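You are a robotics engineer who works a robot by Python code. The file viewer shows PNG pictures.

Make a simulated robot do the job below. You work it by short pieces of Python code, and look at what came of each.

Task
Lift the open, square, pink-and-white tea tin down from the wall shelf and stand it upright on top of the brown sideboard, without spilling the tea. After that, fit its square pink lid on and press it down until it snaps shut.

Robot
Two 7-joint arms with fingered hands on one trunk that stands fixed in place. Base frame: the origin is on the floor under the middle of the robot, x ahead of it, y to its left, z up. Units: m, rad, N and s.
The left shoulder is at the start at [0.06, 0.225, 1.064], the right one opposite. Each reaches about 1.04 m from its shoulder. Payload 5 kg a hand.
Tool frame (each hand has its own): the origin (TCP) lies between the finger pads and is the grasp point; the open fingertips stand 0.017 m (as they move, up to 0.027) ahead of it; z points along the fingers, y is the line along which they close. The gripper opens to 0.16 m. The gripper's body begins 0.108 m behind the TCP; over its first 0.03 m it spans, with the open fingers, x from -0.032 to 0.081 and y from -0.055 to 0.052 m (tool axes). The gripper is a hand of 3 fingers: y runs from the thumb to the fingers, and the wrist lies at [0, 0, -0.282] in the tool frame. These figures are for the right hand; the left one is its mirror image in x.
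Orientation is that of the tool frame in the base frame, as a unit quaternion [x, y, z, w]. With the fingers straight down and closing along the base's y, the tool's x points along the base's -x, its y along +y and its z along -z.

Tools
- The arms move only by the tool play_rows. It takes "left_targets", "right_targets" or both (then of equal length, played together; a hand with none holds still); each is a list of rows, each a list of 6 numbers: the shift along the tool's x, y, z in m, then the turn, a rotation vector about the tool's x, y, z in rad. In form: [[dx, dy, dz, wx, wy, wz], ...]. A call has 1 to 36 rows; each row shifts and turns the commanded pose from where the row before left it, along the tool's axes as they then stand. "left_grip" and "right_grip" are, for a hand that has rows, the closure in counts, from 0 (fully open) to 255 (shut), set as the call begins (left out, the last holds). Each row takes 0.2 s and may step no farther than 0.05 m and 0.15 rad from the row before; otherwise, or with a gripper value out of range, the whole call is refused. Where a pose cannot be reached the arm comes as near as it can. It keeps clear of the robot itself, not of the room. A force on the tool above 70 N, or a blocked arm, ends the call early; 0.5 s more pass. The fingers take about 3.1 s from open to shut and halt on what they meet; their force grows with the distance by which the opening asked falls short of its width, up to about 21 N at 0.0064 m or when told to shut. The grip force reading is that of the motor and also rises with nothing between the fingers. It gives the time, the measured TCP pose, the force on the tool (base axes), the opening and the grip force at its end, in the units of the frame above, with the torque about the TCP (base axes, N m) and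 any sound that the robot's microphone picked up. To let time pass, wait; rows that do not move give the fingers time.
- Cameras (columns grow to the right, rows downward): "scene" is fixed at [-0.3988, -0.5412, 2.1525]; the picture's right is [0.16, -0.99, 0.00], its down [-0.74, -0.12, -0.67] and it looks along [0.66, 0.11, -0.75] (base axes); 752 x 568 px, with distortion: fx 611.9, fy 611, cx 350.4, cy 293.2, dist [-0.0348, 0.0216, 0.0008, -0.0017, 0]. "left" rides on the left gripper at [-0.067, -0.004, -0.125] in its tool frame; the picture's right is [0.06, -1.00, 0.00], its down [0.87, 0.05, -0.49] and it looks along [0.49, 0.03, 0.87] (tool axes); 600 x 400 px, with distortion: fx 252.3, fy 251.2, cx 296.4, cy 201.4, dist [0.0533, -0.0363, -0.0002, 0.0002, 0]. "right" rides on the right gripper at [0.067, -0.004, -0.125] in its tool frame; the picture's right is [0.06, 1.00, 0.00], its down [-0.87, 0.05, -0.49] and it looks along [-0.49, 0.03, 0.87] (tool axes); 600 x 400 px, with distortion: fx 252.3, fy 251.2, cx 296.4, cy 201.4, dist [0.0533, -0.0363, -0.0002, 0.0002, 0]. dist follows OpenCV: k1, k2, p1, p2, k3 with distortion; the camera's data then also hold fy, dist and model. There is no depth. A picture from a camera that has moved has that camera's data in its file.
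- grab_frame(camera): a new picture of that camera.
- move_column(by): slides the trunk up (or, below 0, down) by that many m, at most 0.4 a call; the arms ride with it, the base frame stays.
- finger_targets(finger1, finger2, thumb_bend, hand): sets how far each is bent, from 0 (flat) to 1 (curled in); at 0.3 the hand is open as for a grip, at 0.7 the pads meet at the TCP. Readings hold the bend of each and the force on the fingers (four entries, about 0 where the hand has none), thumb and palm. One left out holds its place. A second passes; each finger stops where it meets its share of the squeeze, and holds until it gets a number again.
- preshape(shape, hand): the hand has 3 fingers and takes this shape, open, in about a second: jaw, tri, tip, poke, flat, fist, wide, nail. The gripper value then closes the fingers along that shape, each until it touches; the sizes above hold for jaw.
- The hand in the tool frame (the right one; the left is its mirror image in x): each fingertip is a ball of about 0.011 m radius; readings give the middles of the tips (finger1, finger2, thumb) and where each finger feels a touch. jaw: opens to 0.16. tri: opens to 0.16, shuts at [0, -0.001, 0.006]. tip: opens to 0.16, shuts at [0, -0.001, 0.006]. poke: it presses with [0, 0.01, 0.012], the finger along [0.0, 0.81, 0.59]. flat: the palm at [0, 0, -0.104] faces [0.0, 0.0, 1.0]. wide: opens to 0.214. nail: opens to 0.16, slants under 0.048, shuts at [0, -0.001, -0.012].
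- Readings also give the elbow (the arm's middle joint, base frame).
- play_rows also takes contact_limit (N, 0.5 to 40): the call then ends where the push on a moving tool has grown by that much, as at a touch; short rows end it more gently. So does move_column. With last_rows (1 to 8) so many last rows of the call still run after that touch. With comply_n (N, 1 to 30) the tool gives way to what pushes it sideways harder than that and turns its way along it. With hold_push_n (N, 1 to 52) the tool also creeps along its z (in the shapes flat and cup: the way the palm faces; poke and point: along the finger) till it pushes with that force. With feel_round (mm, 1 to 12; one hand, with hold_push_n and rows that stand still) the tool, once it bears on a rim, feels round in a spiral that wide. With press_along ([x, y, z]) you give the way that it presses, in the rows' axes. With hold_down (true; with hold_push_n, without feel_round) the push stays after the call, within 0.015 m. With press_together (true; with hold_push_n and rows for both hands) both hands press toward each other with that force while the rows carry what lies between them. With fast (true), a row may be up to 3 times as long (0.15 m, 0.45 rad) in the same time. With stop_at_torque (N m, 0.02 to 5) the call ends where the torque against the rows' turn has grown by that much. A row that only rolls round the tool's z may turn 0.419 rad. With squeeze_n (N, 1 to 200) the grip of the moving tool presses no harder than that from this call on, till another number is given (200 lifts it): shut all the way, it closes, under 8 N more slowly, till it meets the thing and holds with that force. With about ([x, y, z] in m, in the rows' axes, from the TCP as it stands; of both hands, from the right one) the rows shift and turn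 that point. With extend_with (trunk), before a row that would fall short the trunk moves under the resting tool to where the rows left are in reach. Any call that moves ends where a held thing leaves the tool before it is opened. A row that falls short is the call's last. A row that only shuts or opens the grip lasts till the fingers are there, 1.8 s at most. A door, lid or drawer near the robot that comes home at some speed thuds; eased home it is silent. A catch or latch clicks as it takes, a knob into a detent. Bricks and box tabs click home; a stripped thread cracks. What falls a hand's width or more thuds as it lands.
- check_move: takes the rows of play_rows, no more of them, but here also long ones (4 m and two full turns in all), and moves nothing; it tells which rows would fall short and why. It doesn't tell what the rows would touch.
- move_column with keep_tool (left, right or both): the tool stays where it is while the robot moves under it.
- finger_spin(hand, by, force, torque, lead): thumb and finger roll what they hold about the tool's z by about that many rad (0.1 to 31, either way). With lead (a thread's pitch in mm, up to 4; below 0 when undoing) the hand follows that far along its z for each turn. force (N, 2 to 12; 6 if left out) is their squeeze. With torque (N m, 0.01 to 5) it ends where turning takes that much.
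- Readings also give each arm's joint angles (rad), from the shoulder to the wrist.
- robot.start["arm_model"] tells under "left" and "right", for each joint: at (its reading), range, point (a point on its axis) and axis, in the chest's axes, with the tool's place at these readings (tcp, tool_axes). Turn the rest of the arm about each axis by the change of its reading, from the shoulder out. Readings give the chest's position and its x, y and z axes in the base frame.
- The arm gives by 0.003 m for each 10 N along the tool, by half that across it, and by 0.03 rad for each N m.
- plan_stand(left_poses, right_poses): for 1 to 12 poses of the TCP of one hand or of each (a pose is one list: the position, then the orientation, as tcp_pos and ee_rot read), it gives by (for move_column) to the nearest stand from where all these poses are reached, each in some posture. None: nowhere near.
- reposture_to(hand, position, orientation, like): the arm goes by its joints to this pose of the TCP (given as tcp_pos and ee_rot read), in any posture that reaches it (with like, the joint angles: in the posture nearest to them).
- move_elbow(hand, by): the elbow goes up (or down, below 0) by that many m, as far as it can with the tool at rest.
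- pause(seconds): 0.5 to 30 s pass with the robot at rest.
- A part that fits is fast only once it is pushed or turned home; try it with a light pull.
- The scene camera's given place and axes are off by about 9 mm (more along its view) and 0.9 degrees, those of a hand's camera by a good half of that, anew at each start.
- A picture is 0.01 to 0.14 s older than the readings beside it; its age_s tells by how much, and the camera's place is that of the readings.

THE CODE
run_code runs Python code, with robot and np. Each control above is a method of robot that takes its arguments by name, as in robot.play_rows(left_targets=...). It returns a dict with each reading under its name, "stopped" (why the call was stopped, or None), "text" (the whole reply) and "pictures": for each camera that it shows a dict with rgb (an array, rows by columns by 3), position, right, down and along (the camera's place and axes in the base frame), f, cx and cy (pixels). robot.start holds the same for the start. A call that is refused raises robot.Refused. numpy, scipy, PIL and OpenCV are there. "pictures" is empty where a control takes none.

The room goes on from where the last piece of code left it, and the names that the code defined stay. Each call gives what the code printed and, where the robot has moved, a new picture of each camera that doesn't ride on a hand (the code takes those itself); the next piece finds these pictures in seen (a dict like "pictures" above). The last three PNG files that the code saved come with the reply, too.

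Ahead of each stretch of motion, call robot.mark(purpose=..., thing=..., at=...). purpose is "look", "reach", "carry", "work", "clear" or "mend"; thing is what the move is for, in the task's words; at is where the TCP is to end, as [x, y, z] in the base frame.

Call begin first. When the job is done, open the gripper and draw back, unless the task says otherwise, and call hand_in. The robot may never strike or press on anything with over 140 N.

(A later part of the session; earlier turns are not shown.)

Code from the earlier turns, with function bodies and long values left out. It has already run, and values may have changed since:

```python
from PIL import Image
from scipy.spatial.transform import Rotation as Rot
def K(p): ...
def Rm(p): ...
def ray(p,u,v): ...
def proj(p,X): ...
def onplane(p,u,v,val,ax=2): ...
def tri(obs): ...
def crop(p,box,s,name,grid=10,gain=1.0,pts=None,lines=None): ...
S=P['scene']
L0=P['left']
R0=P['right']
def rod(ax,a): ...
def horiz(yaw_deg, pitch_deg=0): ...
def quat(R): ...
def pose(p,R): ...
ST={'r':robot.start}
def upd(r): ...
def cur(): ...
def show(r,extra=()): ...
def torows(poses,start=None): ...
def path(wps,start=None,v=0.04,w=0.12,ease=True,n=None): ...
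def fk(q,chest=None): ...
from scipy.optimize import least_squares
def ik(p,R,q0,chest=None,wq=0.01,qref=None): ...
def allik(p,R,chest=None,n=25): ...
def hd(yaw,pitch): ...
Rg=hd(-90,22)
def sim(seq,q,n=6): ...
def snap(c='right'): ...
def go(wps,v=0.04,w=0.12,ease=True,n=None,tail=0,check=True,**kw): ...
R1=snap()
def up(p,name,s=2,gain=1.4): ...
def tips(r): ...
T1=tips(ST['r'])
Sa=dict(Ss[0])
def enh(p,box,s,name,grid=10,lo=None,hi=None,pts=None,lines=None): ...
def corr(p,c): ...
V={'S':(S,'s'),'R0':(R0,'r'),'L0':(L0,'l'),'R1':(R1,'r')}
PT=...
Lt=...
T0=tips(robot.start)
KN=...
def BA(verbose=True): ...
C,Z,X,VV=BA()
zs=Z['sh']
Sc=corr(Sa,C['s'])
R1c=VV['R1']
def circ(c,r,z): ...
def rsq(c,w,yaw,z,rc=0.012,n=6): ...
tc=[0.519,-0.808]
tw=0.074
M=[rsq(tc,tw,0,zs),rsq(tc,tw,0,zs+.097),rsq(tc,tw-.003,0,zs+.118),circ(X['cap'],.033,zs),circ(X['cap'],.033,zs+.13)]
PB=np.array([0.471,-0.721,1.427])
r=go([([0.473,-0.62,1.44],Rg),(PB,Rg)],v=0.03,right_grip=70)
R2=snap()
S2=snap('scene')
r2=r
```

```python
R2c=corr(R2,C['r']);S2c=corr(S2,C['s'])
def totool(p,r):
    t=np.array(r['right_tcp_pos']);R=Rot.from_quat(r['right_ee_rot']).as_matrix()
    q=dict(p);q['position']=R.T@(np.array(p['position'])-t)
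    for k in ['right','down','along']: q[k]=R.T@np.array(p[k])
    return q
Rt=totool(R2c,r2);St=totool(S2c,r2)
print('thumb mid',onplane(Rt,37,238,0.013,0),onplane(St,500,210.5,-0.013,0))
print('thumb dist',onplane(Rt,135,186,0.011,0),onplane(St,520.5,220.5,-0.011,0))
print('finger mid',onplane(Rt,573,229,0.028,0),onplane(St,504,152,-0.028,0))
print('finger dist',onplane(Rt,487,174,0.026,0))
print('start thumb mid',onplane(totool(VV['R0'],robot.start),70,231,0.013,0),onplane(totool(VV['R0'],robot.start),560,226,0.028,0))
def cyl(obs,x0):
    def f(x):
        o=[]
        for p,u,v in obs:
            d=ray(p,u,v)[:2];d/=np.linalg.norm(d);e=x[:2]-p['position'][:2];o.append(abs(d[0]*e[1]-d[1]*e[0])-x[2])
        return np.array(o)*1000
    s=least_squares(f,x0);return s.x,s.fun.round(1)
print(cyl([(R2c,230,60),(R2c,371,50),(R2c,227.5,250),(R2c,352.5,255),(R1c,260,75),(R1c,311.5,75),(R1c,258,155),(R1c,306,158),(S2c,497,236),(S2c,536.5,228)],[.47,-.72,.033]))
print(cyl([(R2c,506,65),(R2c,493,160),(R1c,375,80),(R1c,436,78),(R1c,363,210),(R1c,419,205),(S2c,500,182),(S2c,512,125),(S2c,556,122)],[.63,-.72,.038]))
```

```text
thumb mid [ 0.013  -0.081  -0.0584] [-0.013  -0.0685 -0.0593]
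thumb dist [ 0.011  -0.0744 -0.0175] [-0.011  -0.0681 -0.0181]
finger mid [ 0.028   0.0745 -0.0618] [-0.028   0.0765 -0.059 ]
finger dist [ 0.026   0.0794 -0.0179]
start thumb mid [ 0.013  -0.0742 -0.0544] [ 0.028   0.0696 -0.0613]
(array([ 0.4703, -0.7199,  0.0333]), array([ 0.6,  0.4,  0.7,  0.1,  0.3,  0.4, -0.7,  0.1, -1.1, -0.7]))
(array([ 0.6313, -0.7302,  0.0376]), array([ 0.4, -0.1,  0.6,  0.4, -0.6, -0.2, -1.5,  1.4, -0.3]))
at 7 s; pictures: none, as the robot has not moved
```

```python
robot.mark(purpose='reach',thing='bottle in front of the tea tin',at=[0.4705,-0.721,1.4265])
rows=torows([([0.4705,-0.721,1.4265],Rg)])+[[0.]*6]*7
r=robot.play_rows(right_targets=rows,right_grip=255);show(r,['right_fingertips','right_bend']);print(r['text'])
R3=snap();S3=snap('scene');r3=r
crop(R3,(0,0,600,400),2,'a.png',grid=20,gain=1.6)
crop(S3,(380,100,620,300),5,'b.png',gain=1.6)
```

```text
stopped None
t 8.7
right_tcp_pos [0.4715, -0.7211, 1.4286]
right_ee_rot [0.584, 0.588, -0.396, 0.395]
right_wrist_force [2.2, -0.6, -0.3]
right_moment [-0.03, -0.02, 0.01]
right_gripper_width 0.0633
right_grip_force 0.0
right_finger forces [0.9, 0.7, 0.1, 0.0, 0.2, 0.1]
right_joint angles [-0.211, 0.119, -0.417, 1.206, -1.944, 1.669, -0.775]
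right_elbow [0.1445, -0.358, 1.437]
chest position [-0.0004, -0.0007, 1.0644]
right_fingertips [[0.0157, 0.0401, 0.0055], [-0.0145, 0.0393, 0.0058], [0.0004, -0.0459, 0.0051]]
right_bend [0.56, 0.56, 0.53]
  + left_mean force [-0.12, -0.08, -0.11]
  + right_mean force [0.16, -0.22, -0.21]
  + right_touch [[0.0154, 0.0301, 0.0052], [-0.0151, 0.0289, 0.005], None]
  + right joints allow a turn about the tool's z of [3.665, -2.094]
t: 8.7
left_tcp_pos: [0.4895, 0.2245, 1.3487]
left_ee_rot: [-0.001, 1.0, 0.0, 0.0]
left_wrist_force: [0.3, 0.1, 0.6]
left_mean force: [-0.12, -0.08, -0.11]
left_moment: [0.0, 0.0, -0.02]
left_gripper_width: 0.16
left_grip_force: 0.1
left_shape: jaw
left_bend: [0.3, 0.3, 0.3]
left_finger forces: [0.0, 0.0, 0.0, 0.1, 0.0, 0.0]
left_fingertips: [[-0.015, 0.0908, 0.0059], [0.0145, 0.091, 0.006], [0.0, -0.0918, 0.0049]]
left_joint angles: [-0.728, 0.318, -0.494, 0.922, -1.374, 2.714, 0.574]
left_elbow: [0.1914, 0.2671, 1.4465]
right_tcp_pos: [0.4715, -0.7211, 1.4286]
right_ee_rot: [0.584, 0.588, -0.396, 0.395]
right_wrist_force: [2.2, -0.6, -0.3]
right_mean force: [0.16, -0.22, -0.21]
right_moment: [-0.03, -0.02, 0.01]
right_gripper_width: 0.0633
right_grip_force: 0.0
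right_shape: jaw
right_bend: [0.56, 0.56, 0.53]
right_finger forces: [0.9, 0.7, 0.1, 0.0, 0.2, 0.1]
right_fingertips: [[0.0157, 0.0401, 0.0055], [-0.0145, 0.0393, 0.0058], [0.0004, -0.0459, 0.0051]]
right_touch: [[0.0154, 0.0301, 0.0052], [-0.0151, 0.0289, 0.005], -]
right_joint angles: [-0.211, 0.119, -0.417, 1.206, -1.944, 1.669, -0.775]
right_elbow: [0.1445, -0.358, 1.437]
right joints allow a turn about the tool's z of: [3.665, -2.094]
trunk travel left (down, up): [-0.452, 0.138]
chest position: [-0.0004, -0.0007, 1.0644]
chest axes: [[1.0, 0.0001, -0.0002], [-0.0001, 1.0, 0.0001], [0.0002, -0.0001, 1.0]]
at 9 s; pictures: scene, a.png, b.png
```

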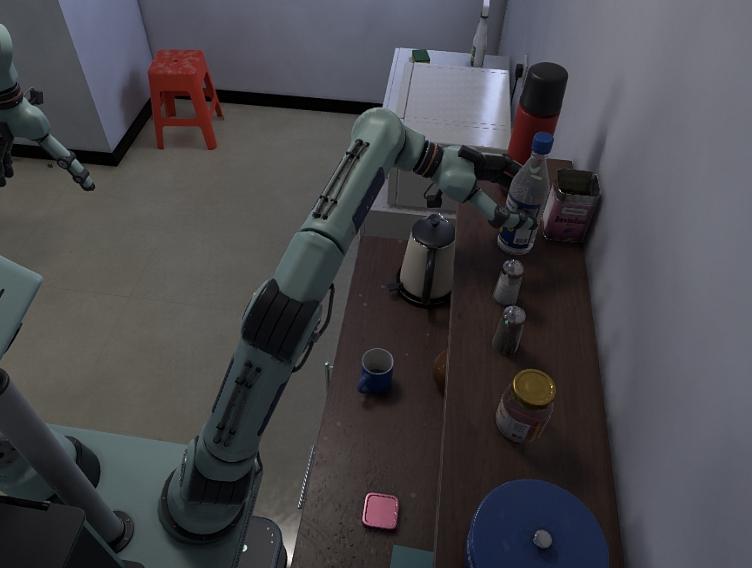

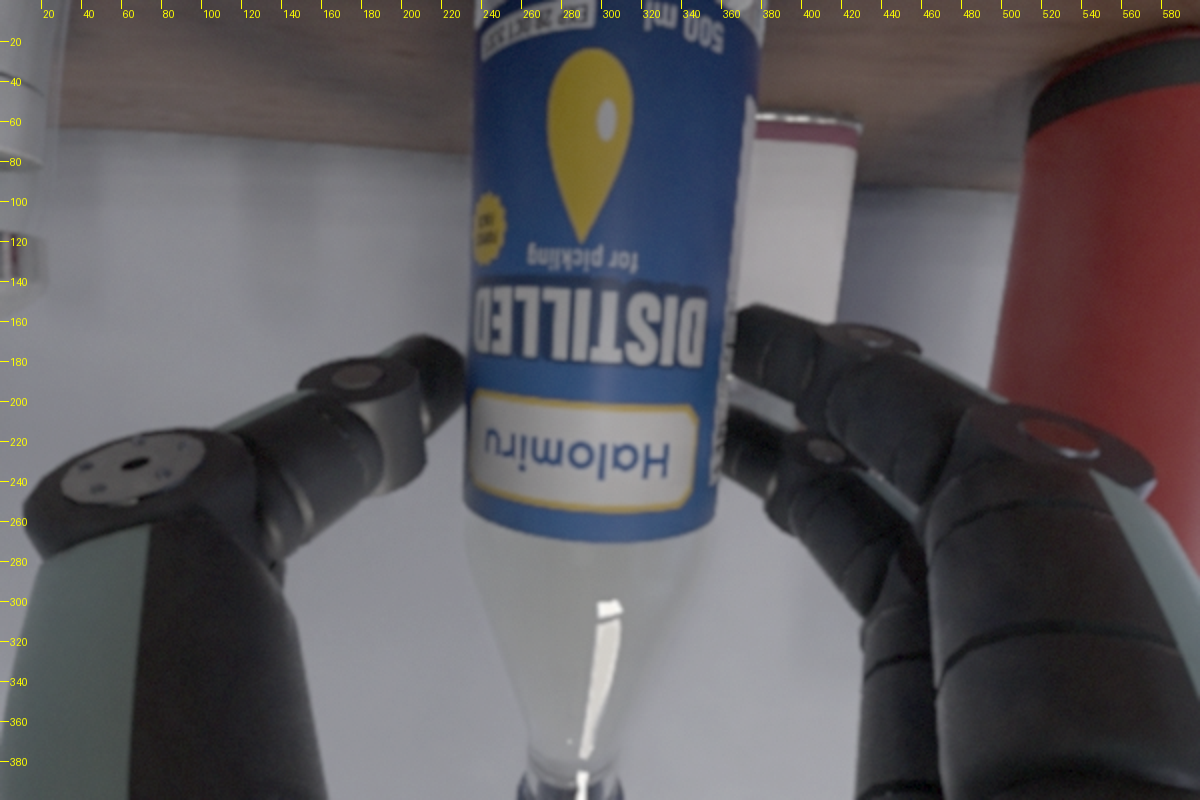

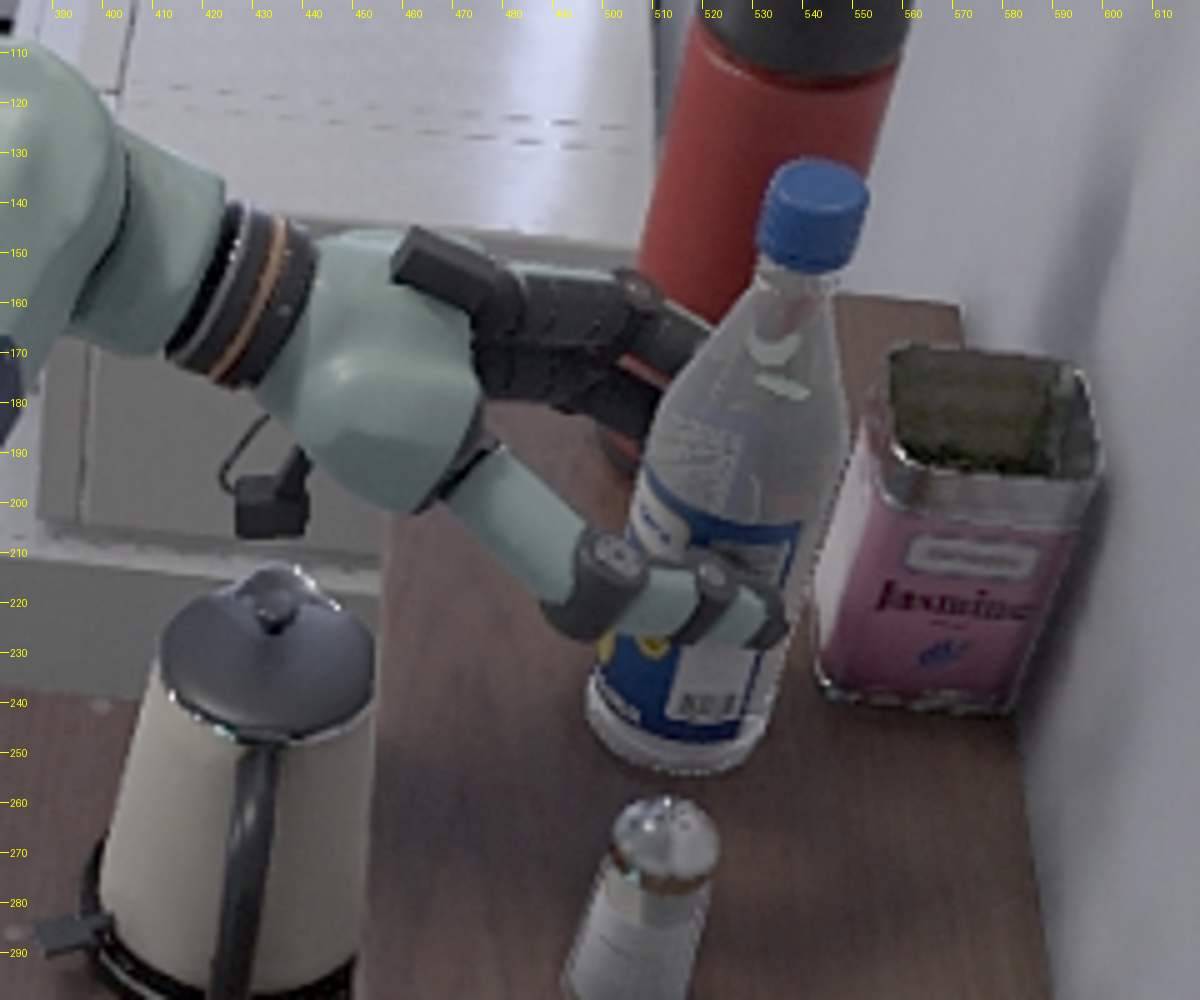

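```python
r=robot.pause(seconds=0.5);show(r,['right_fingertips','right_bend'])
```

```text
stopped None
t 9.2
right_tcp_pos [0.4712, -0.7215, 1.4285]
right_ee_rot [0.585, 0.587, -0.397, 0.395]
right_wrist_force [0.8, 0.6, 0.1]
right_moment [0.02, 0.0, -0.03]
right_gripper_width 0.0585
right_grip_force 21.2
right_finger forces [6.4, 6.7, 0.0, 0.0, 11.8, 0.0]
right_joint angles [-0.211, 0.119, -0.417, 1.206, -1.944, 1.669, -0.775]
right_elbow [0.1445, -0.358, 1.437]
chest position [-0.0004, -0.0008, 1.0644]
right_fingertips [[0.015, 0.0381, 0.0058], [-0.0151, 0.0369, 0.0061], [0.0, -0.0441, 0.0049]]
right_bend [0.56, 0.57, 0.54]
  + left_mean force [0.01, -0.01, 0.21]
  + right_mean force [0.36, -0.26, 0.39]
  + right_touch [[0.0149, 0.0297, 0.0062], [-0.0143, 0.0294, 0.0044], [-0.0001, -0.034, 0.0046]]
at 9 s; pictures: scene
```

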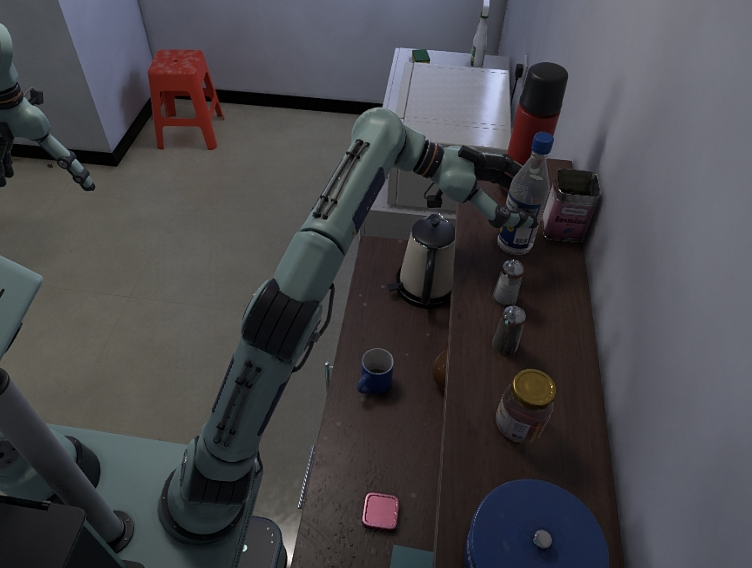

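```python
PBg,RBg=cur();print(PBg)
R3=snap()
PK=np.array([0.283,-0.650,PBg[2]])
robot.mark(purpose='carry',thing='bottle in front of the tea tin',at=PK.tolist())
r=go([(PBg+[0,0.004,0.014],Rg),(PBg+[-0.004,0.045,0.02],Rg)],v=0.02,tail=2);show(r,['right_fingertips'])
R4=snap();S4=snap('scene')
Image.fromarray(np.hstack([R3['rgb'],R4['rgb']])).save('a.png')
crop(S4,(380,100,620,300),4,'b.png',gain=1.6)
```

```text
[ 0.4712 -0.7215  1.4285]
stopped None
t 11.5
right_tcp_pos [0.4644, -0.6786, 1.4466]
right_ee_rot [0.587, 0.587, -0.393, 0.397]
right_wrist_force [-0.6, -0.4, -8.0]
right_moment [-0.01, -0.02, 0.01]
right_gripper_width 0.0559
right_grip_force 21.1
right_finger forces [11.1, 6.3, 0.0, 0.0, 17.2, 0.0]
right_joint angles [-0.312, 0.089, -0.387, 1.223, -2.059, 1.831, -0.84]
right_elbow [0.1342, -0.353, 1.4398]
chest position [-0.0003, -0.0011, 1.0644]
right_fingertips [[0.015, 0.0381, 0.0058], [-0.0149, 0.0338, 0.0055], [0.0004, -0.0407, 0.0052]]
  + left_mean force [-0.16, 0.08, 0.17]
  + right_mean force [-0.15, 0.13, -8.43]
  + right_touch [[0.015, 0.0311, 0.006], [-0.0134, 0.027, 0.0018], [0.0011, -0.0326, 0.003]]
  + right joints allow a turn about the tool's z of [3.84, -2.094]
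at 12 s; pictures: scene, a.png, b.png
```

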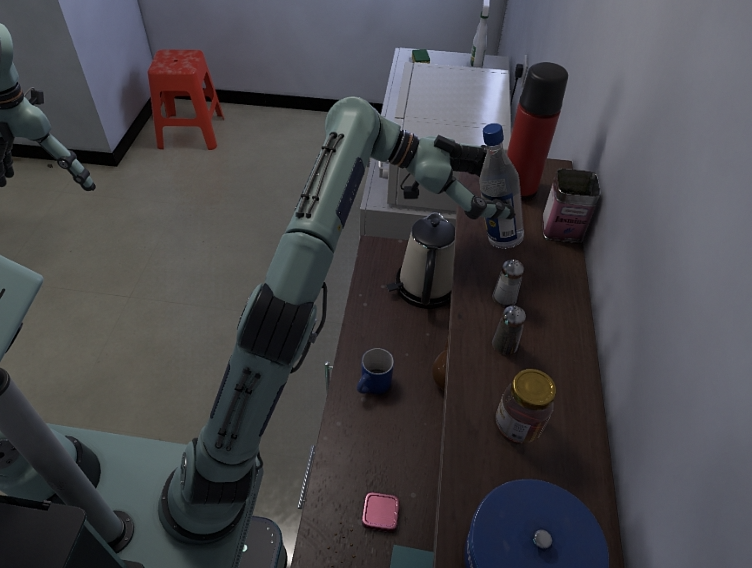

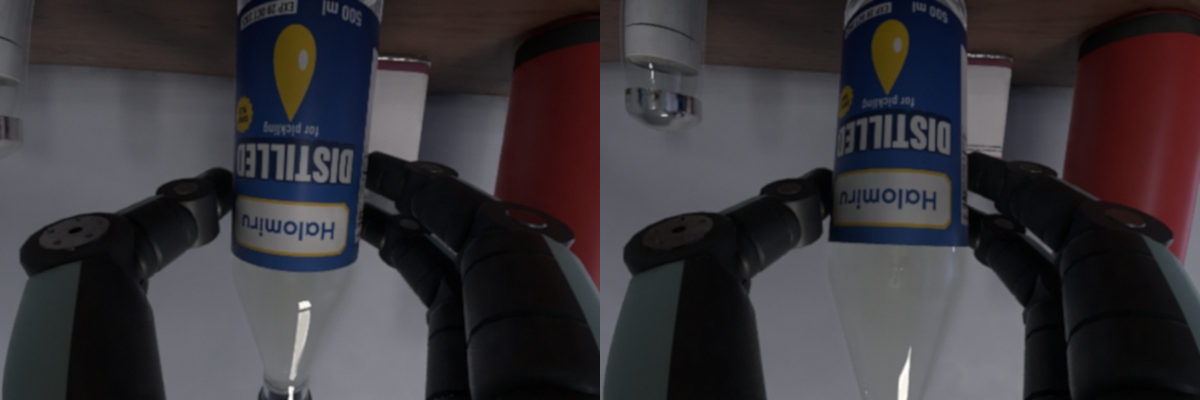

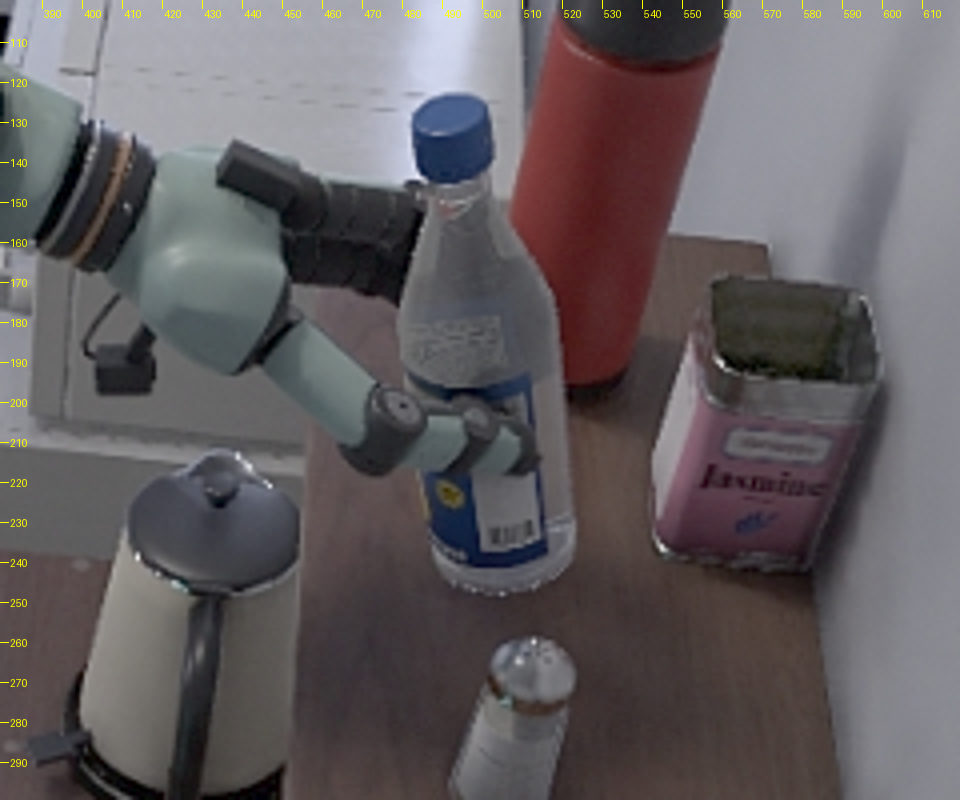

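```python
r4=ST['r']
R4b=snap();S4b=snap('scene')
print(np.abs(R4b['rgb'].astype(float)-R4['rgb']).mean())
crop(R4b,(160,0,440,400),3,'a.png',grid=20,gain=1.6)
crop(S4b,(460,110,540,260),8,'b.png',gain=1.6)
crop(R3,(160,0,440,400),3,'c.png',grid=20,gain=1.6)
```

```text
2.764236111111111
at 12 s; pictures: a.png, b.png, c.png
```

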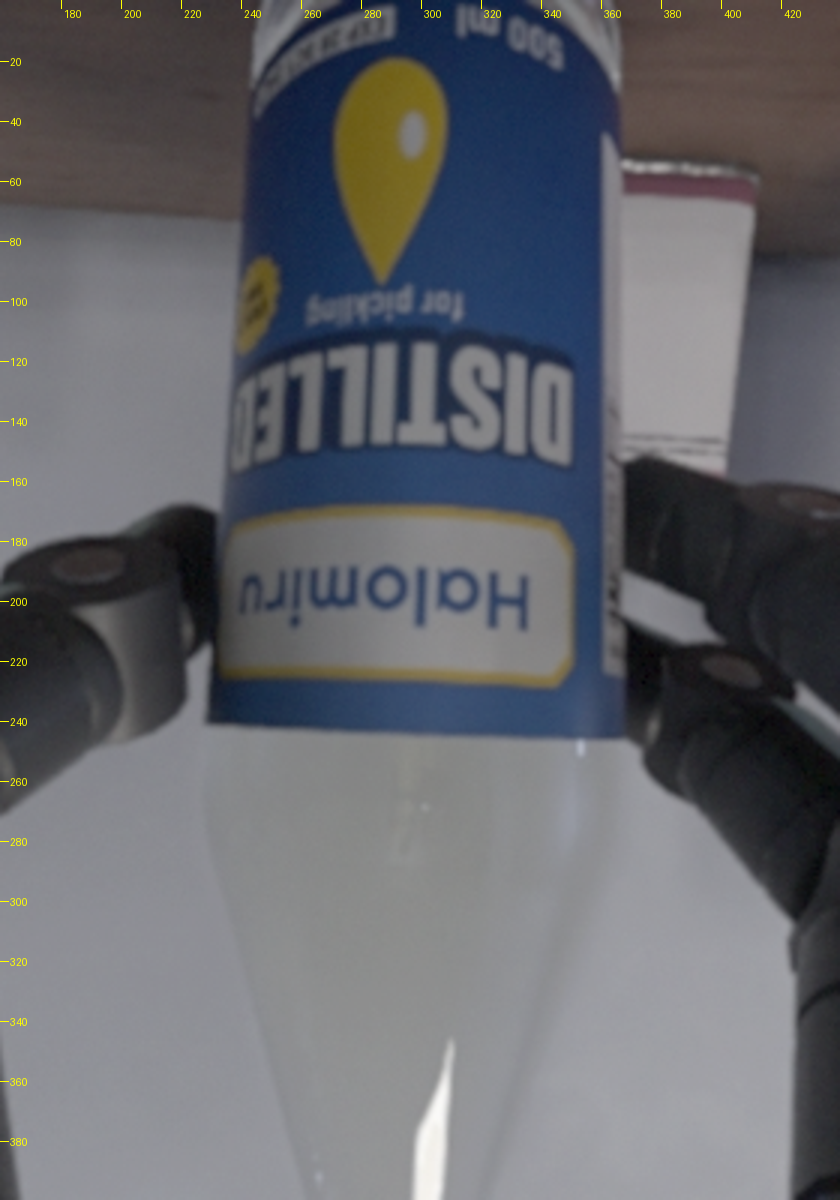

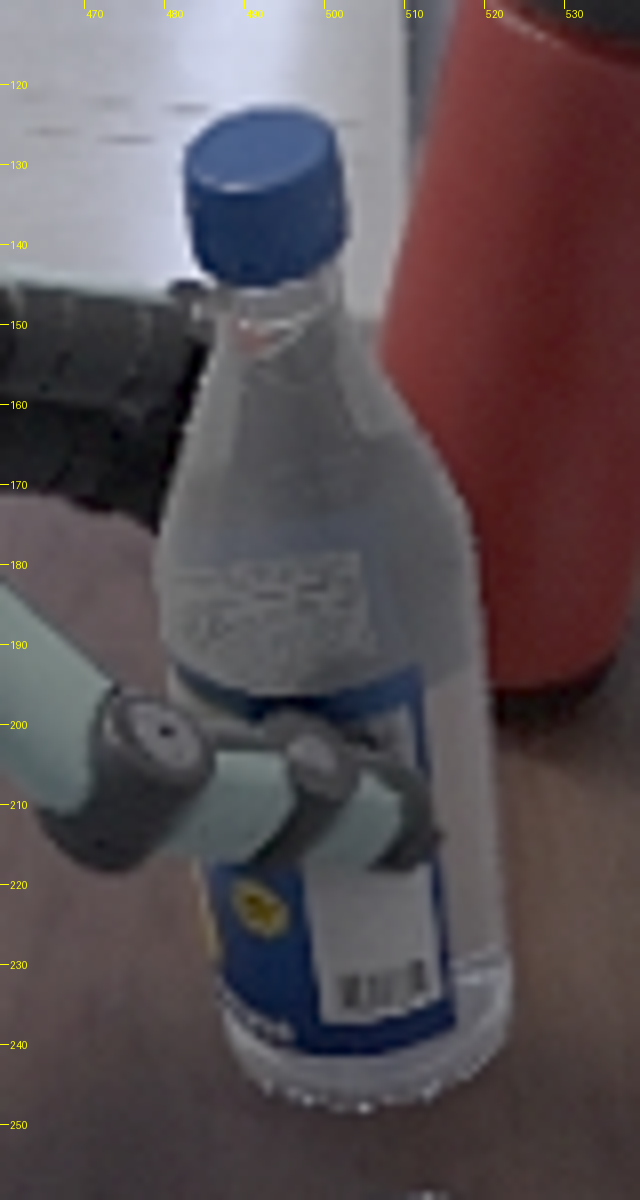

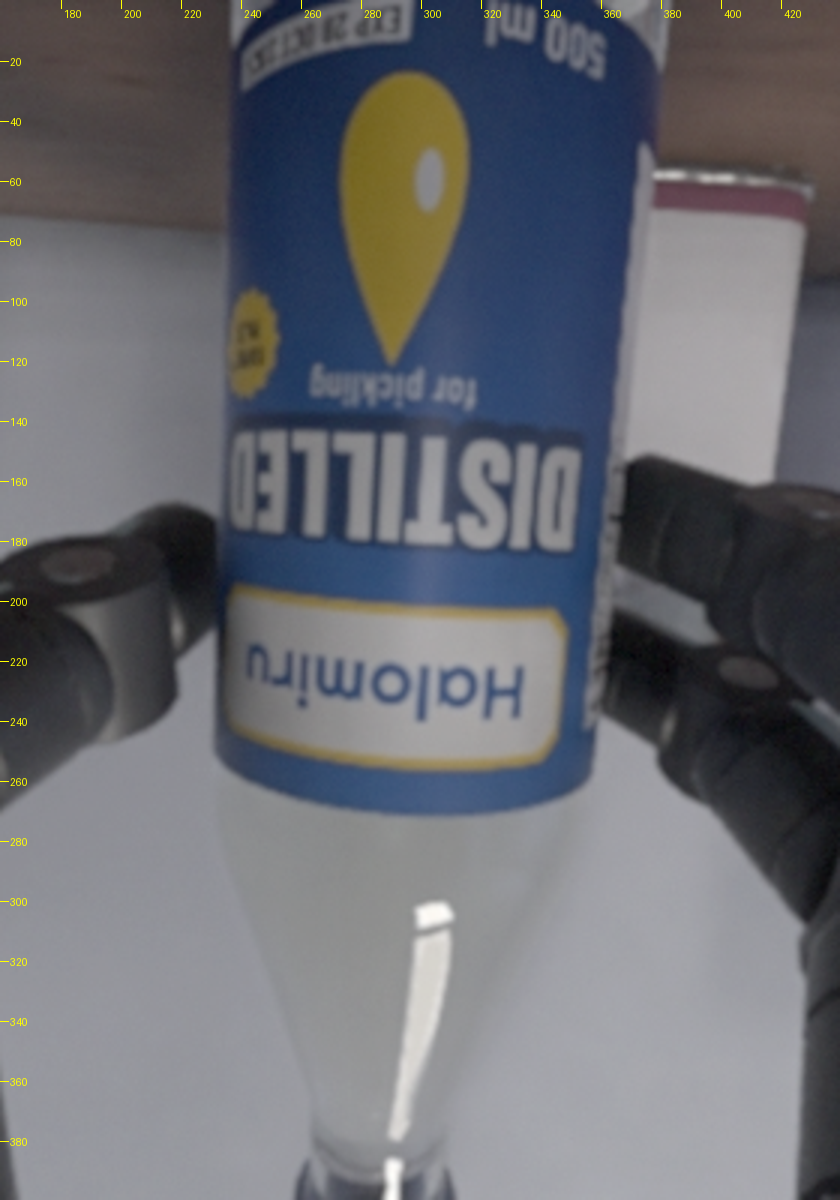

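```python
R3c=corr(R3,C['r']);R4c=corr(R4b,C['r']);S4c=corr(S4b,C['s'])
RB=0.0328
def hitcyl(p,u,v,b,a,r=RB):
    o=p['position']-b;d=ray(p,u,v);op=o-a*(o@a);dp=d-a*(d@a)
    A=dp@dp;B=2*op@dp;Cc=op@op-r*r;D=max(B*B-4*A*Cc,0);t=(-B-np.sqrt(D))/(2*A);return (o+t*d)@a
def axd(p,u,v,b,a):
    n=np.cross(ray(p,u,v),a);return abs((p['position']-b)@n)/np.linalg.norm(n)
b0=np.array([0.469,-0.7205,zs]);ez=np.array([0,0,1.])
print([round(axd(R3c,u,v,b0,ez),4) for u,v in [(236,40),(379,40),(231,245),(357.5,250)]])
hl=[hitcyl(R3c,u,v,b0,ez) for u,v in [(260,266),(300,271),(335,268)]];htip=hitcyl(R3c,290,121,b0,ez);hbot=hitcyl(R3c,296,23.5,b0,ez);print(hl,htip,hbot);hl=np.mean(hl)
def fitb(Rc,Sc_,sil,lab,tip,bot,cap,ssil,x0):
    def f(x):
        b=x[:3];a=np.array([x[3],x[4],1]);a/=np.linalg.norm(a)
        o=[axd(Rc,u,v,b,a)-RB for u,v in sil]+[hitcyl(Rc,u,v,b,a)-hl for u,v in lab]+[hitcyl(Rc,*tip,b,a)-htip,hitcyl(Rc,*bot,b,a)-hbot]
        o+=[(axd(Sc_,u,v,b,a)-RB)*.5 for u,v in ssil]
        return np.r_[np.array(o)*1000,(proj(Sc_,b+a*(X['cap'][2]-zs))[0]-cap)*1.0]
    s=least_squares(f,x0);return s.x,s.fun.round(1)
xb,e=fitb(R4c,S4c,[(243,40),(366.5,40),(228.5,238),(368.5,240)],[(250,241.5),(300,244),(345,245.5)],(286.5,94),(292,19),(492,128.2),[(523.3,230),(480,190),(520,190)],[.465,-.69,zs+.01,0,.2])
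print(xb,e,np.degrees(np.arctan(xb[3:])),'lowest',xb[2]-zs-RB*np.sin(np.arctan(np.hypot(*xb[3:]))))
print(cur()[0])
```

```text
[np.float64(0.0327), np.float64(0.0341), np.float64(0.0328), np.float64(0.0338)]
[np.float64(0.12724427340313338), np.float64(0.12724486515496952), np.float64(0.1273228618859218)] 0.06692793410988992 0.03287312872209704
[ 0.4635 -0.701   1.3474  0.0073  0.2836] [ 0.6  0.4  1.   1.2 -0.1  0.1  0.2 -0.2  0.   0.6 -0.2  0.9 -0.2 -0.2] [ 0.4202 15.8322] lowest 0.009859991541116674
[ 0.4644 -0.6786  1.4466]
at 12 s; pictures: none, as the robot has not moved
```

```python
def inhand(xb):
    p,R=cur();a=np.array([xb[3],xb[4],1]);a/=np.linalg.norm(a);return R.T@(xb[:3]-p),R.T@a
def upright(R,at):
    a=R@at;n=np.cross(a,ez);s=np.linalg.norm(n)
    return rod(n,np.arcsin(s))@R if s>1e-6 else R
bt,at=inhand(xb);print(bt,at)
Ru=upright(cur()[1],at)
hb=lambda x,y,h,R=None:(np.array([x,y,zs+h])-(Ru if R is None else R)@bt,Ru if R is None else R)
print(hb(0.283,-0.650,0)[0],Ru)
robot.mark(purpose='carry',thing='bottle in front of the tea tin',at=hb(0.283,-0.650,0)[0].tolist())
r=go([hb(0.425,-0.645,0.015)],v=0.018,w=0.05);show(r,['right_fingertips'])
R5=snap();S5=snap('scene')
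Image.fromarray(np.hstack([R4b['rgb'],R5['rgb']])).save('a.png')
crop(S5,(380,100,620,330),4,'b.png',gain=1.6)
```

```text
[ 0.0835 -0.0014  0.0581] [-0.7884  0.0124 -0.615 ]
[ 0.2832 -0.6555  1.4301] [[ 0.0093  0.9999  0.0083]
 [ 0.6151  0.0008 -0.7885]
 [-0.7884  0.0124 -0.615 ]]
stopped None
t 13.6
right_tcp_pos [0.4287, -0.6472, 1.4494]
right_ee_rot [0.636, 0.632, -0.31, 0.318]
right_wrist_force [1.4, -1.4, -2.8]
right_moment [-0.28, -0.11, -0.02]
right_gripper_width 0.0081
right_grip_force 21.0
right_finger forces [4.0, 0.1, 0.0, 0.0, 2.9, 2.5]
right_joint angles [-0.347, 0.073, -0.38, 1.037, -1.96, 2.072, -1.141]
right_elbow [0.1274, -0.3519, 1.4396]
chest position [-0.0002, -0.0009, 1.0644]
right_fingertips [[0.0148, 0.0058, 0.0029], [-0.0148, 0.0037, 0.0022], [0.0007, -0.0081, 0.0002]]
  + right_touch [[0.0189, 0.0264, -0.0289], None, [0.0059, -0.0177, -0.0291]]
  + right joints allow a turn about the tool's z of [4.014, -1.745]
at 14 s; pictures: scene, a.png, b.png
```

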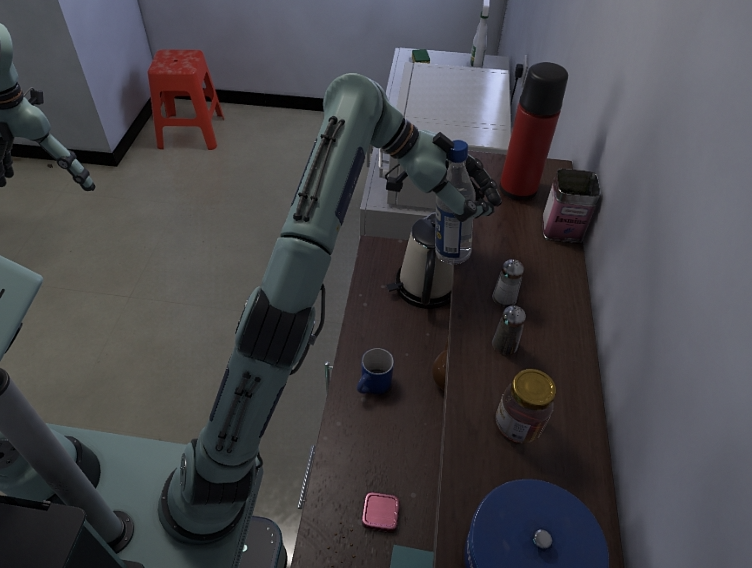

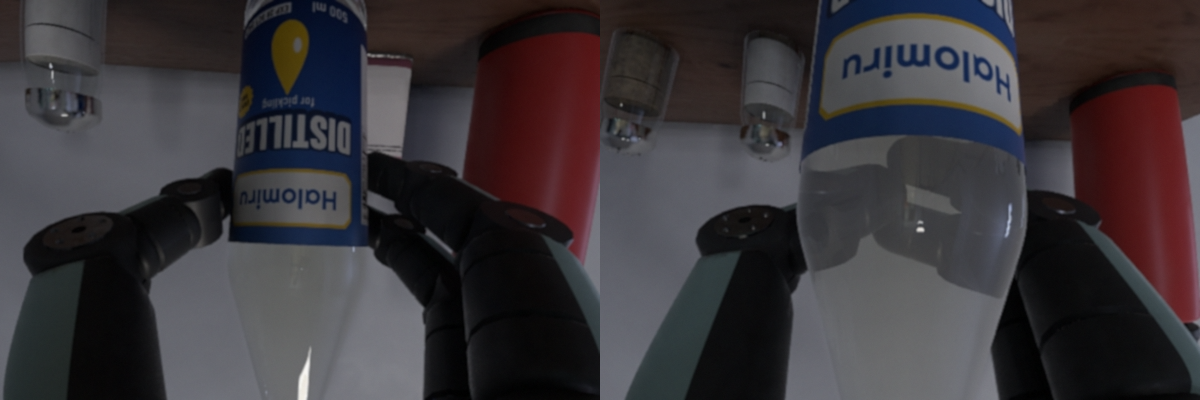

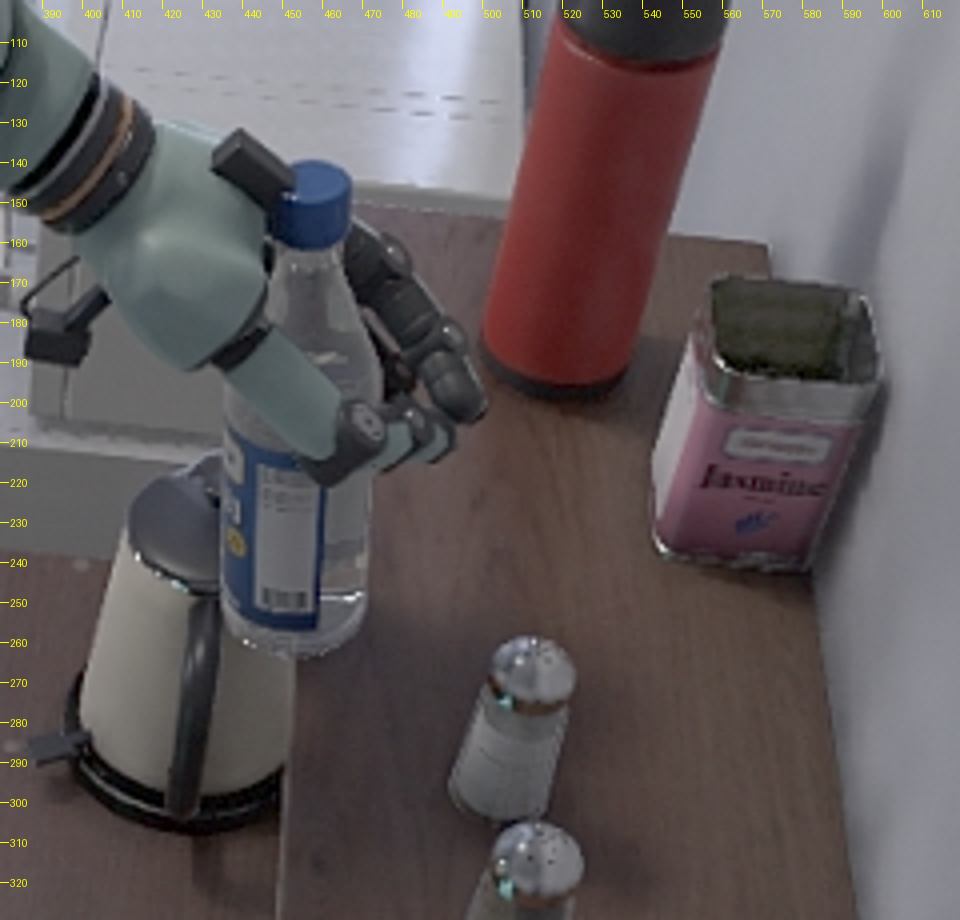

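```python
r5=ST['r'];print(r5['text'])
rr=robot.grab_frame(camera='right');print(rr['text'])
R5b=rr['pictures']['right']
Ss=[snap('scene') for i in range(5)];S5b=dict(Ss[0]);S5b['rgb']=np.mean([s['rgb'] for s in Ss],0)
print(np.abs(R5b['rgb'].astype(float)-R5['rgb']).mean())
crop(R5b,(0,0,600,400),2,'a.png',grid=20,gain=1.8)
crop(S5b,(410,120,520,280),8,'b.png',gain=1.7)
L5=snap('left');crop(L5,(300,0,600,400),3,'c.png',grid=20,gain=1.6)
```

```text
t: 13.6
left_tcp_pos: [0.49, 0.224, 1.3478]
left_ee_rot: [-0.001, 1.0, 0.0, 0.0]
left_wrist_force: [-0.9, 0.0, 0.3]
left_moment: [0.0, 0.01, -0.03]
left_gripper_width: 0.16
left_grip_force: 0.0
left_shape: jaw
left_bend: [0.3, 0.3, 0.3]
left_finger forces: [0.0, 0.0, 0.0, 0.1, 0.0, 0.0]
left_fingertips: [[-0.015, 0.0908, 0.0059], [0.0145, 0.091, 0.006], [0.0, -0.0918, 0.0049]]
left_joint angles: [-0.728, 0.318, -0.494, 0.922, -1.374, 2.714, 0.574]
left_elbow: [0.1914, 0.2671, 1.4465]
right_tcp_pos: [0.4287, -0.6472, 1.4494]
right_ee_rot: [0.636, 0.632, -0.31, 0.318]
right_wrist_force: [1.4, -1.4, -2.8]
right_moment: [-0.28, -0.11, -0.02]
right_gripper_width: 0.0081
right_grip_force: 21.0
right_shape: jaw
right_bend: [0.72, 0.73, 0.72]
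right_finger forces: [4.0, 0.1, 0.0, 0.0, 2.9, 2.5]
right_fingertips: [[0.0148, 0.0058, 0.0029], [-0.0148, 0.0037, 0.0022], [0.0007, -0.0081, 0.0002]]
right_touch: [[0.0189, 0.0264, -0.0289], -, [0.0059, -0.0177, -0.0291]]
right_joint angles: [-0.347, 0.073, -0.38, 1.037, -1.96, 2.072, -1.141]
right_elbow: [0.1274, -0.3519, 1.4396]
right joints allow a turn about the tool's z of: [4.014, -1.745]
trunk travel left (down, up): [-0.452, 0.138]
chest position: [-0.0002, -0.0009, 1.0644]
chest axes: [[1.0, 0.0002, -0.0004], [-0.0002, 1.0, 0.0003], [0.0004, -0.0003, 1.0]]
taken
5.970168055555556
at 14 s; pictures: a.png, b.png, c.png
```

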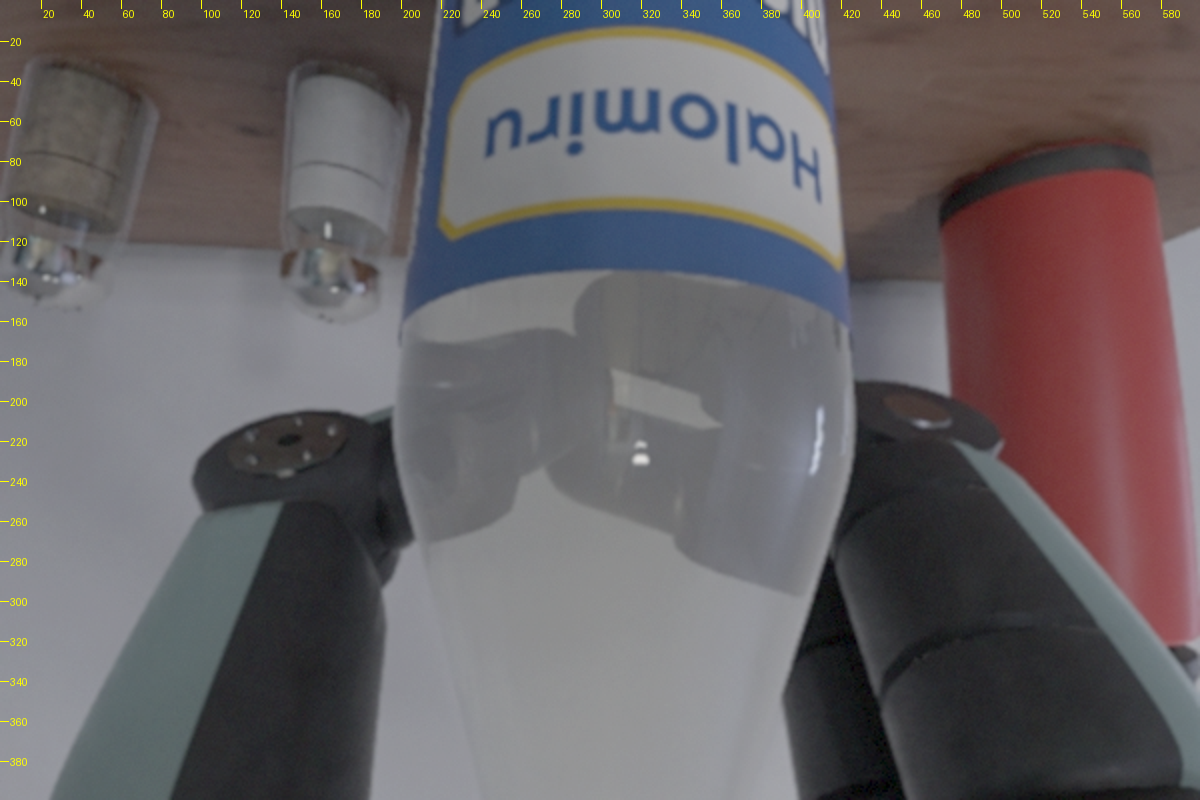

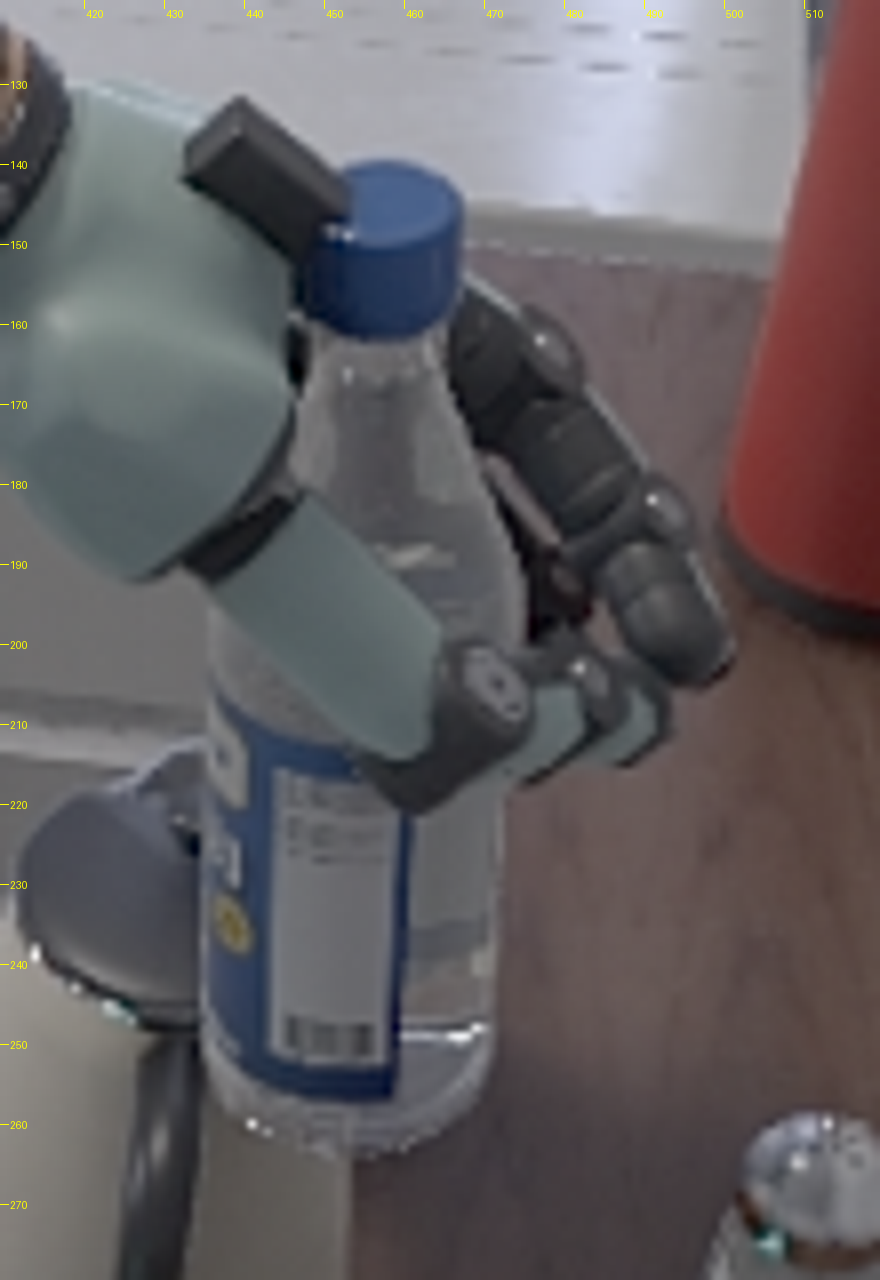

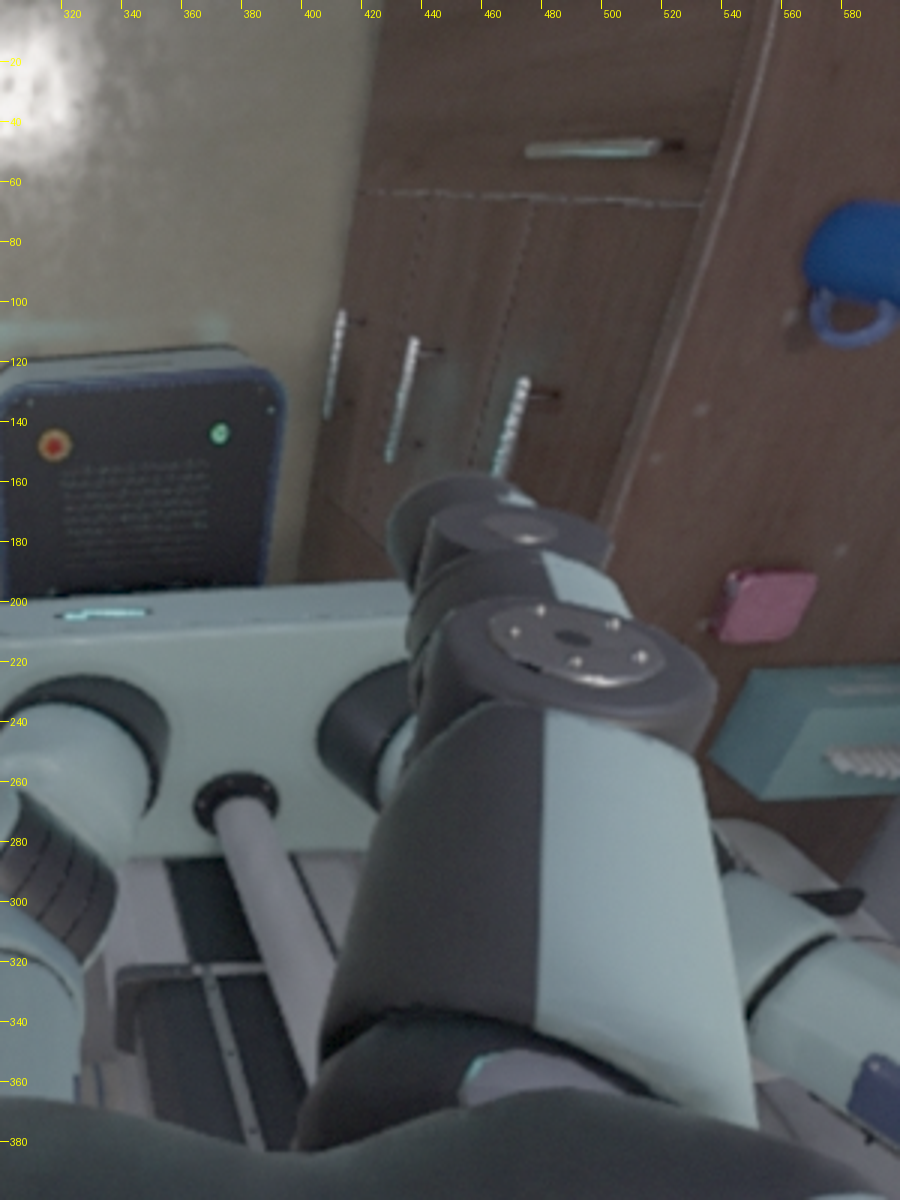

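```python
R5c=corr(R5b,C['r']);S5c=corr(S5b,C['s'])
RB=0.0332
def fitb2(Rc,Sc_,sil,lab,cap,ssil,x0):
    def f(x):
        b=x[:3];a=np.array([x[3],x[4],1]);a/=np.linalg.norm(a)
        o=[axd(Rc,u,v,b,a)-RB for u,v in sil]+[hitcyl(Rc,u,v,b,a,RB)-hl for u,v in lab]
        o+=[(axd(Sc_,u,v,b,a)-RB)*.5 for u,v in ssil]
        return np.r_[np.array(o)*1000,(proj(Sc_,b+a*(X['cap'][2]-zs))[0]-cap)*1.0]
    s=least_squares(f,x0);return s.x,s.fun.round(1)
xb,e=fitb2(R5c,S5c,[(216,20),(414,20),(200.5,160),(424.5,158)],[(240,143),(310,134),(380,143)],(457.7,145),[(434.5,245),(471.5,245),(435,215),(473,215)],[.43,-.61,zs,0,.1])
print(xb,e,np.degrees(np.arctan(xb[3:])),'zs',zs)
print('shelf edge',[onplane(S5c,u,v,zs) for u,v in [(453,275),(453.5,266)]])
bt,at=inhand(xb);print(bt,at)
# bottle profile from R1
for (ul,ur,v) in [(258,305,160),(259,301,172),(261,297.5,183),(264.5,293.5,195),(268.5,289.5,207),(269.5,288,216),(268,289,224),(268,289,237)]:
    a_=onplane(R1c,ul,v,-0.7205,1);b_=onplane(R1c,ur,v,-0.7205,1);print('h',round((a_[2]+b_[2])/2-zs,3),'r',round((b_[0]-a_[0])/2,4))
Rt=totool(R5c,r5);St=totool(S5c,r5)
print('thumb mid',onplane(Rt,144,219,0.013,0),onplane(St,472,204.5,-0.013,0))
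print('finger mid',onplane(Rt,457,204,0.028,0),onplane(St,477.5,162,-0.028,0),'dist',onplane(St,492,182,-0.026,0))
p,R=cur()
for t in r5['right_touch']:
    if t is not None:
        w_=p+R@np.array(t);a=np.array([xb[3],xb[4],1]);a/=np.linalg.norm(a);d=w_-xb[:3];print('touch',w_,'h',d@a,'radial',d-a*(d@a))
for t in [[0,0,-0.104],[-0.035,0,-0.104],[0.032,0,-0.104],[0.081,0,-0.108]]:
    w_=p+R@np.array(t);d=w_-xb[:3];print('palm',t,w_,'h',d@a,'radial',d-a*(d@a))
```

```text
[ 0.4295 -0.6067  1.3271 -0.0042  0.0948] [ 0.7  0.6  0.3  0.5  0.3 -0.1  0.  -0.3  0.7 -0.2 -0.1 -0.4 -0.3] [-0.2408  5.4135] zs 1.3285636053012482
shelf edge [array([ 0.3699, -0.611 ,  1.3286]), array([ 0.3925, -0.6109,  1.3286])]
[ 0.1219 -0.0008  0.0419] [-0.7347  0.0084 -0.6784]
h 0.127 r 0.0325
h 0.144 r 0.0292
h 0.159 r 0.0255
h 0.176 r 0.0204
h 0.193 r 0.0149
h 0.207 r 0.0132
h 0.218 r 0.015
h 0.237 r 0.0151
thumb mid [ 0.013  -0.0545 -0.0468] [-0.013  -0.046  -0.0437]
finger mid [ 0.028   0.0447 -0.0524] [-0.028   0.0464 -0.0492] dist [-0.026   0.0279 -0.0115]
touch [ 0.4551 -0.6128  1.4522] h 0.12390446366515398 radial [ 0.0261 -0.0178  0.0018]
touch [ 0.4108 -0.6205  1.4621] h 0.13322059876737882 radial [-0.0181 -0.0264  0.0024]
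palm [0, 0, -0.104] [ 0.4279 -0.5645  1.5124] h 0.18851356712519432 radial [-0.0008  0.0244 -0.0023]
palm [-0.035, 0, -0.104] [ 0.4276 -0.5857  1.5403] h 0.21422716760293997 radial [-0.001   0.0008 -0.0001]
palm [0.032, 0, -0.104] [ 0.4282 -0.5451  1.487 ] h 0.1650039895455408 radial [-0.0005  0.046  -0.0044]
palm [0.081, 0, -0.108] [ 0.4287 -0.5122  1.4504] h 0.13171842094179478 radial [-0.0002  0.082  -0.0078]
at 14 s; pictures: none, as the robot has not moved
```

```python
p,R=cur()
tg=p+[0,-0.019,-0.001]
robot.mark(purpose='mend',thing='bottle in front of the tea tin',at=tg.tolist())
r=go([(tg,R)],n=8,tail=2);show(r,['right_fingertips','right_bend'])
R6=snap();S6=snap('scene')
crop(R6,(0,0,600,400),2,'a.png',grid=20,gain=1.8)
crop(S6,(410,120,520,280),8,'b.png',gain=1.7)
```

```text
stopped stopped in row 8 (right hand): the held thing left the tool; the commanded pose is now the measured one
t 15.6
right_tcp_pos [0.4263, -0.662, 1.4467]
right_ee_rot [0.637, 0.633, -0.307, 0.314]
right_wrist_force [1.0, -0.7, -0.8]
right_moment [-0.05, 0.03, -0.07]
right_gripper_width 0.0002
right_grip_force 21.1
right_finger forces [1.5, 0.0, 0.0, 0.0, 0.0, 0.5]
right_joint angles [-0.312, 0.084, -0.396, 1.009, -1.908, 2.032, -1.148]
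right_elbow [0.1304, -0.3531, 1.441]
chest position [-0.0004, -0.0006, 1.0644]
right_fingertips [[0.015, 0.0034, 0.0039], [-0.0151, 0.0022, 0.0043], [0.0003, -0.0059, 0.0016]]
right_bend [0.73, 0.73, 0.71]
  + right_touch [[0.0188, 0.0269, -0.036], None, None]
  + right joints allow a turn about the tool's z of [4.014, -1.745]
  + stopped in row 8 (right hand) the held thing left the tool; the commanded pose is now the measured one
at 16 s; pictures: scene, a.png, b.png
```

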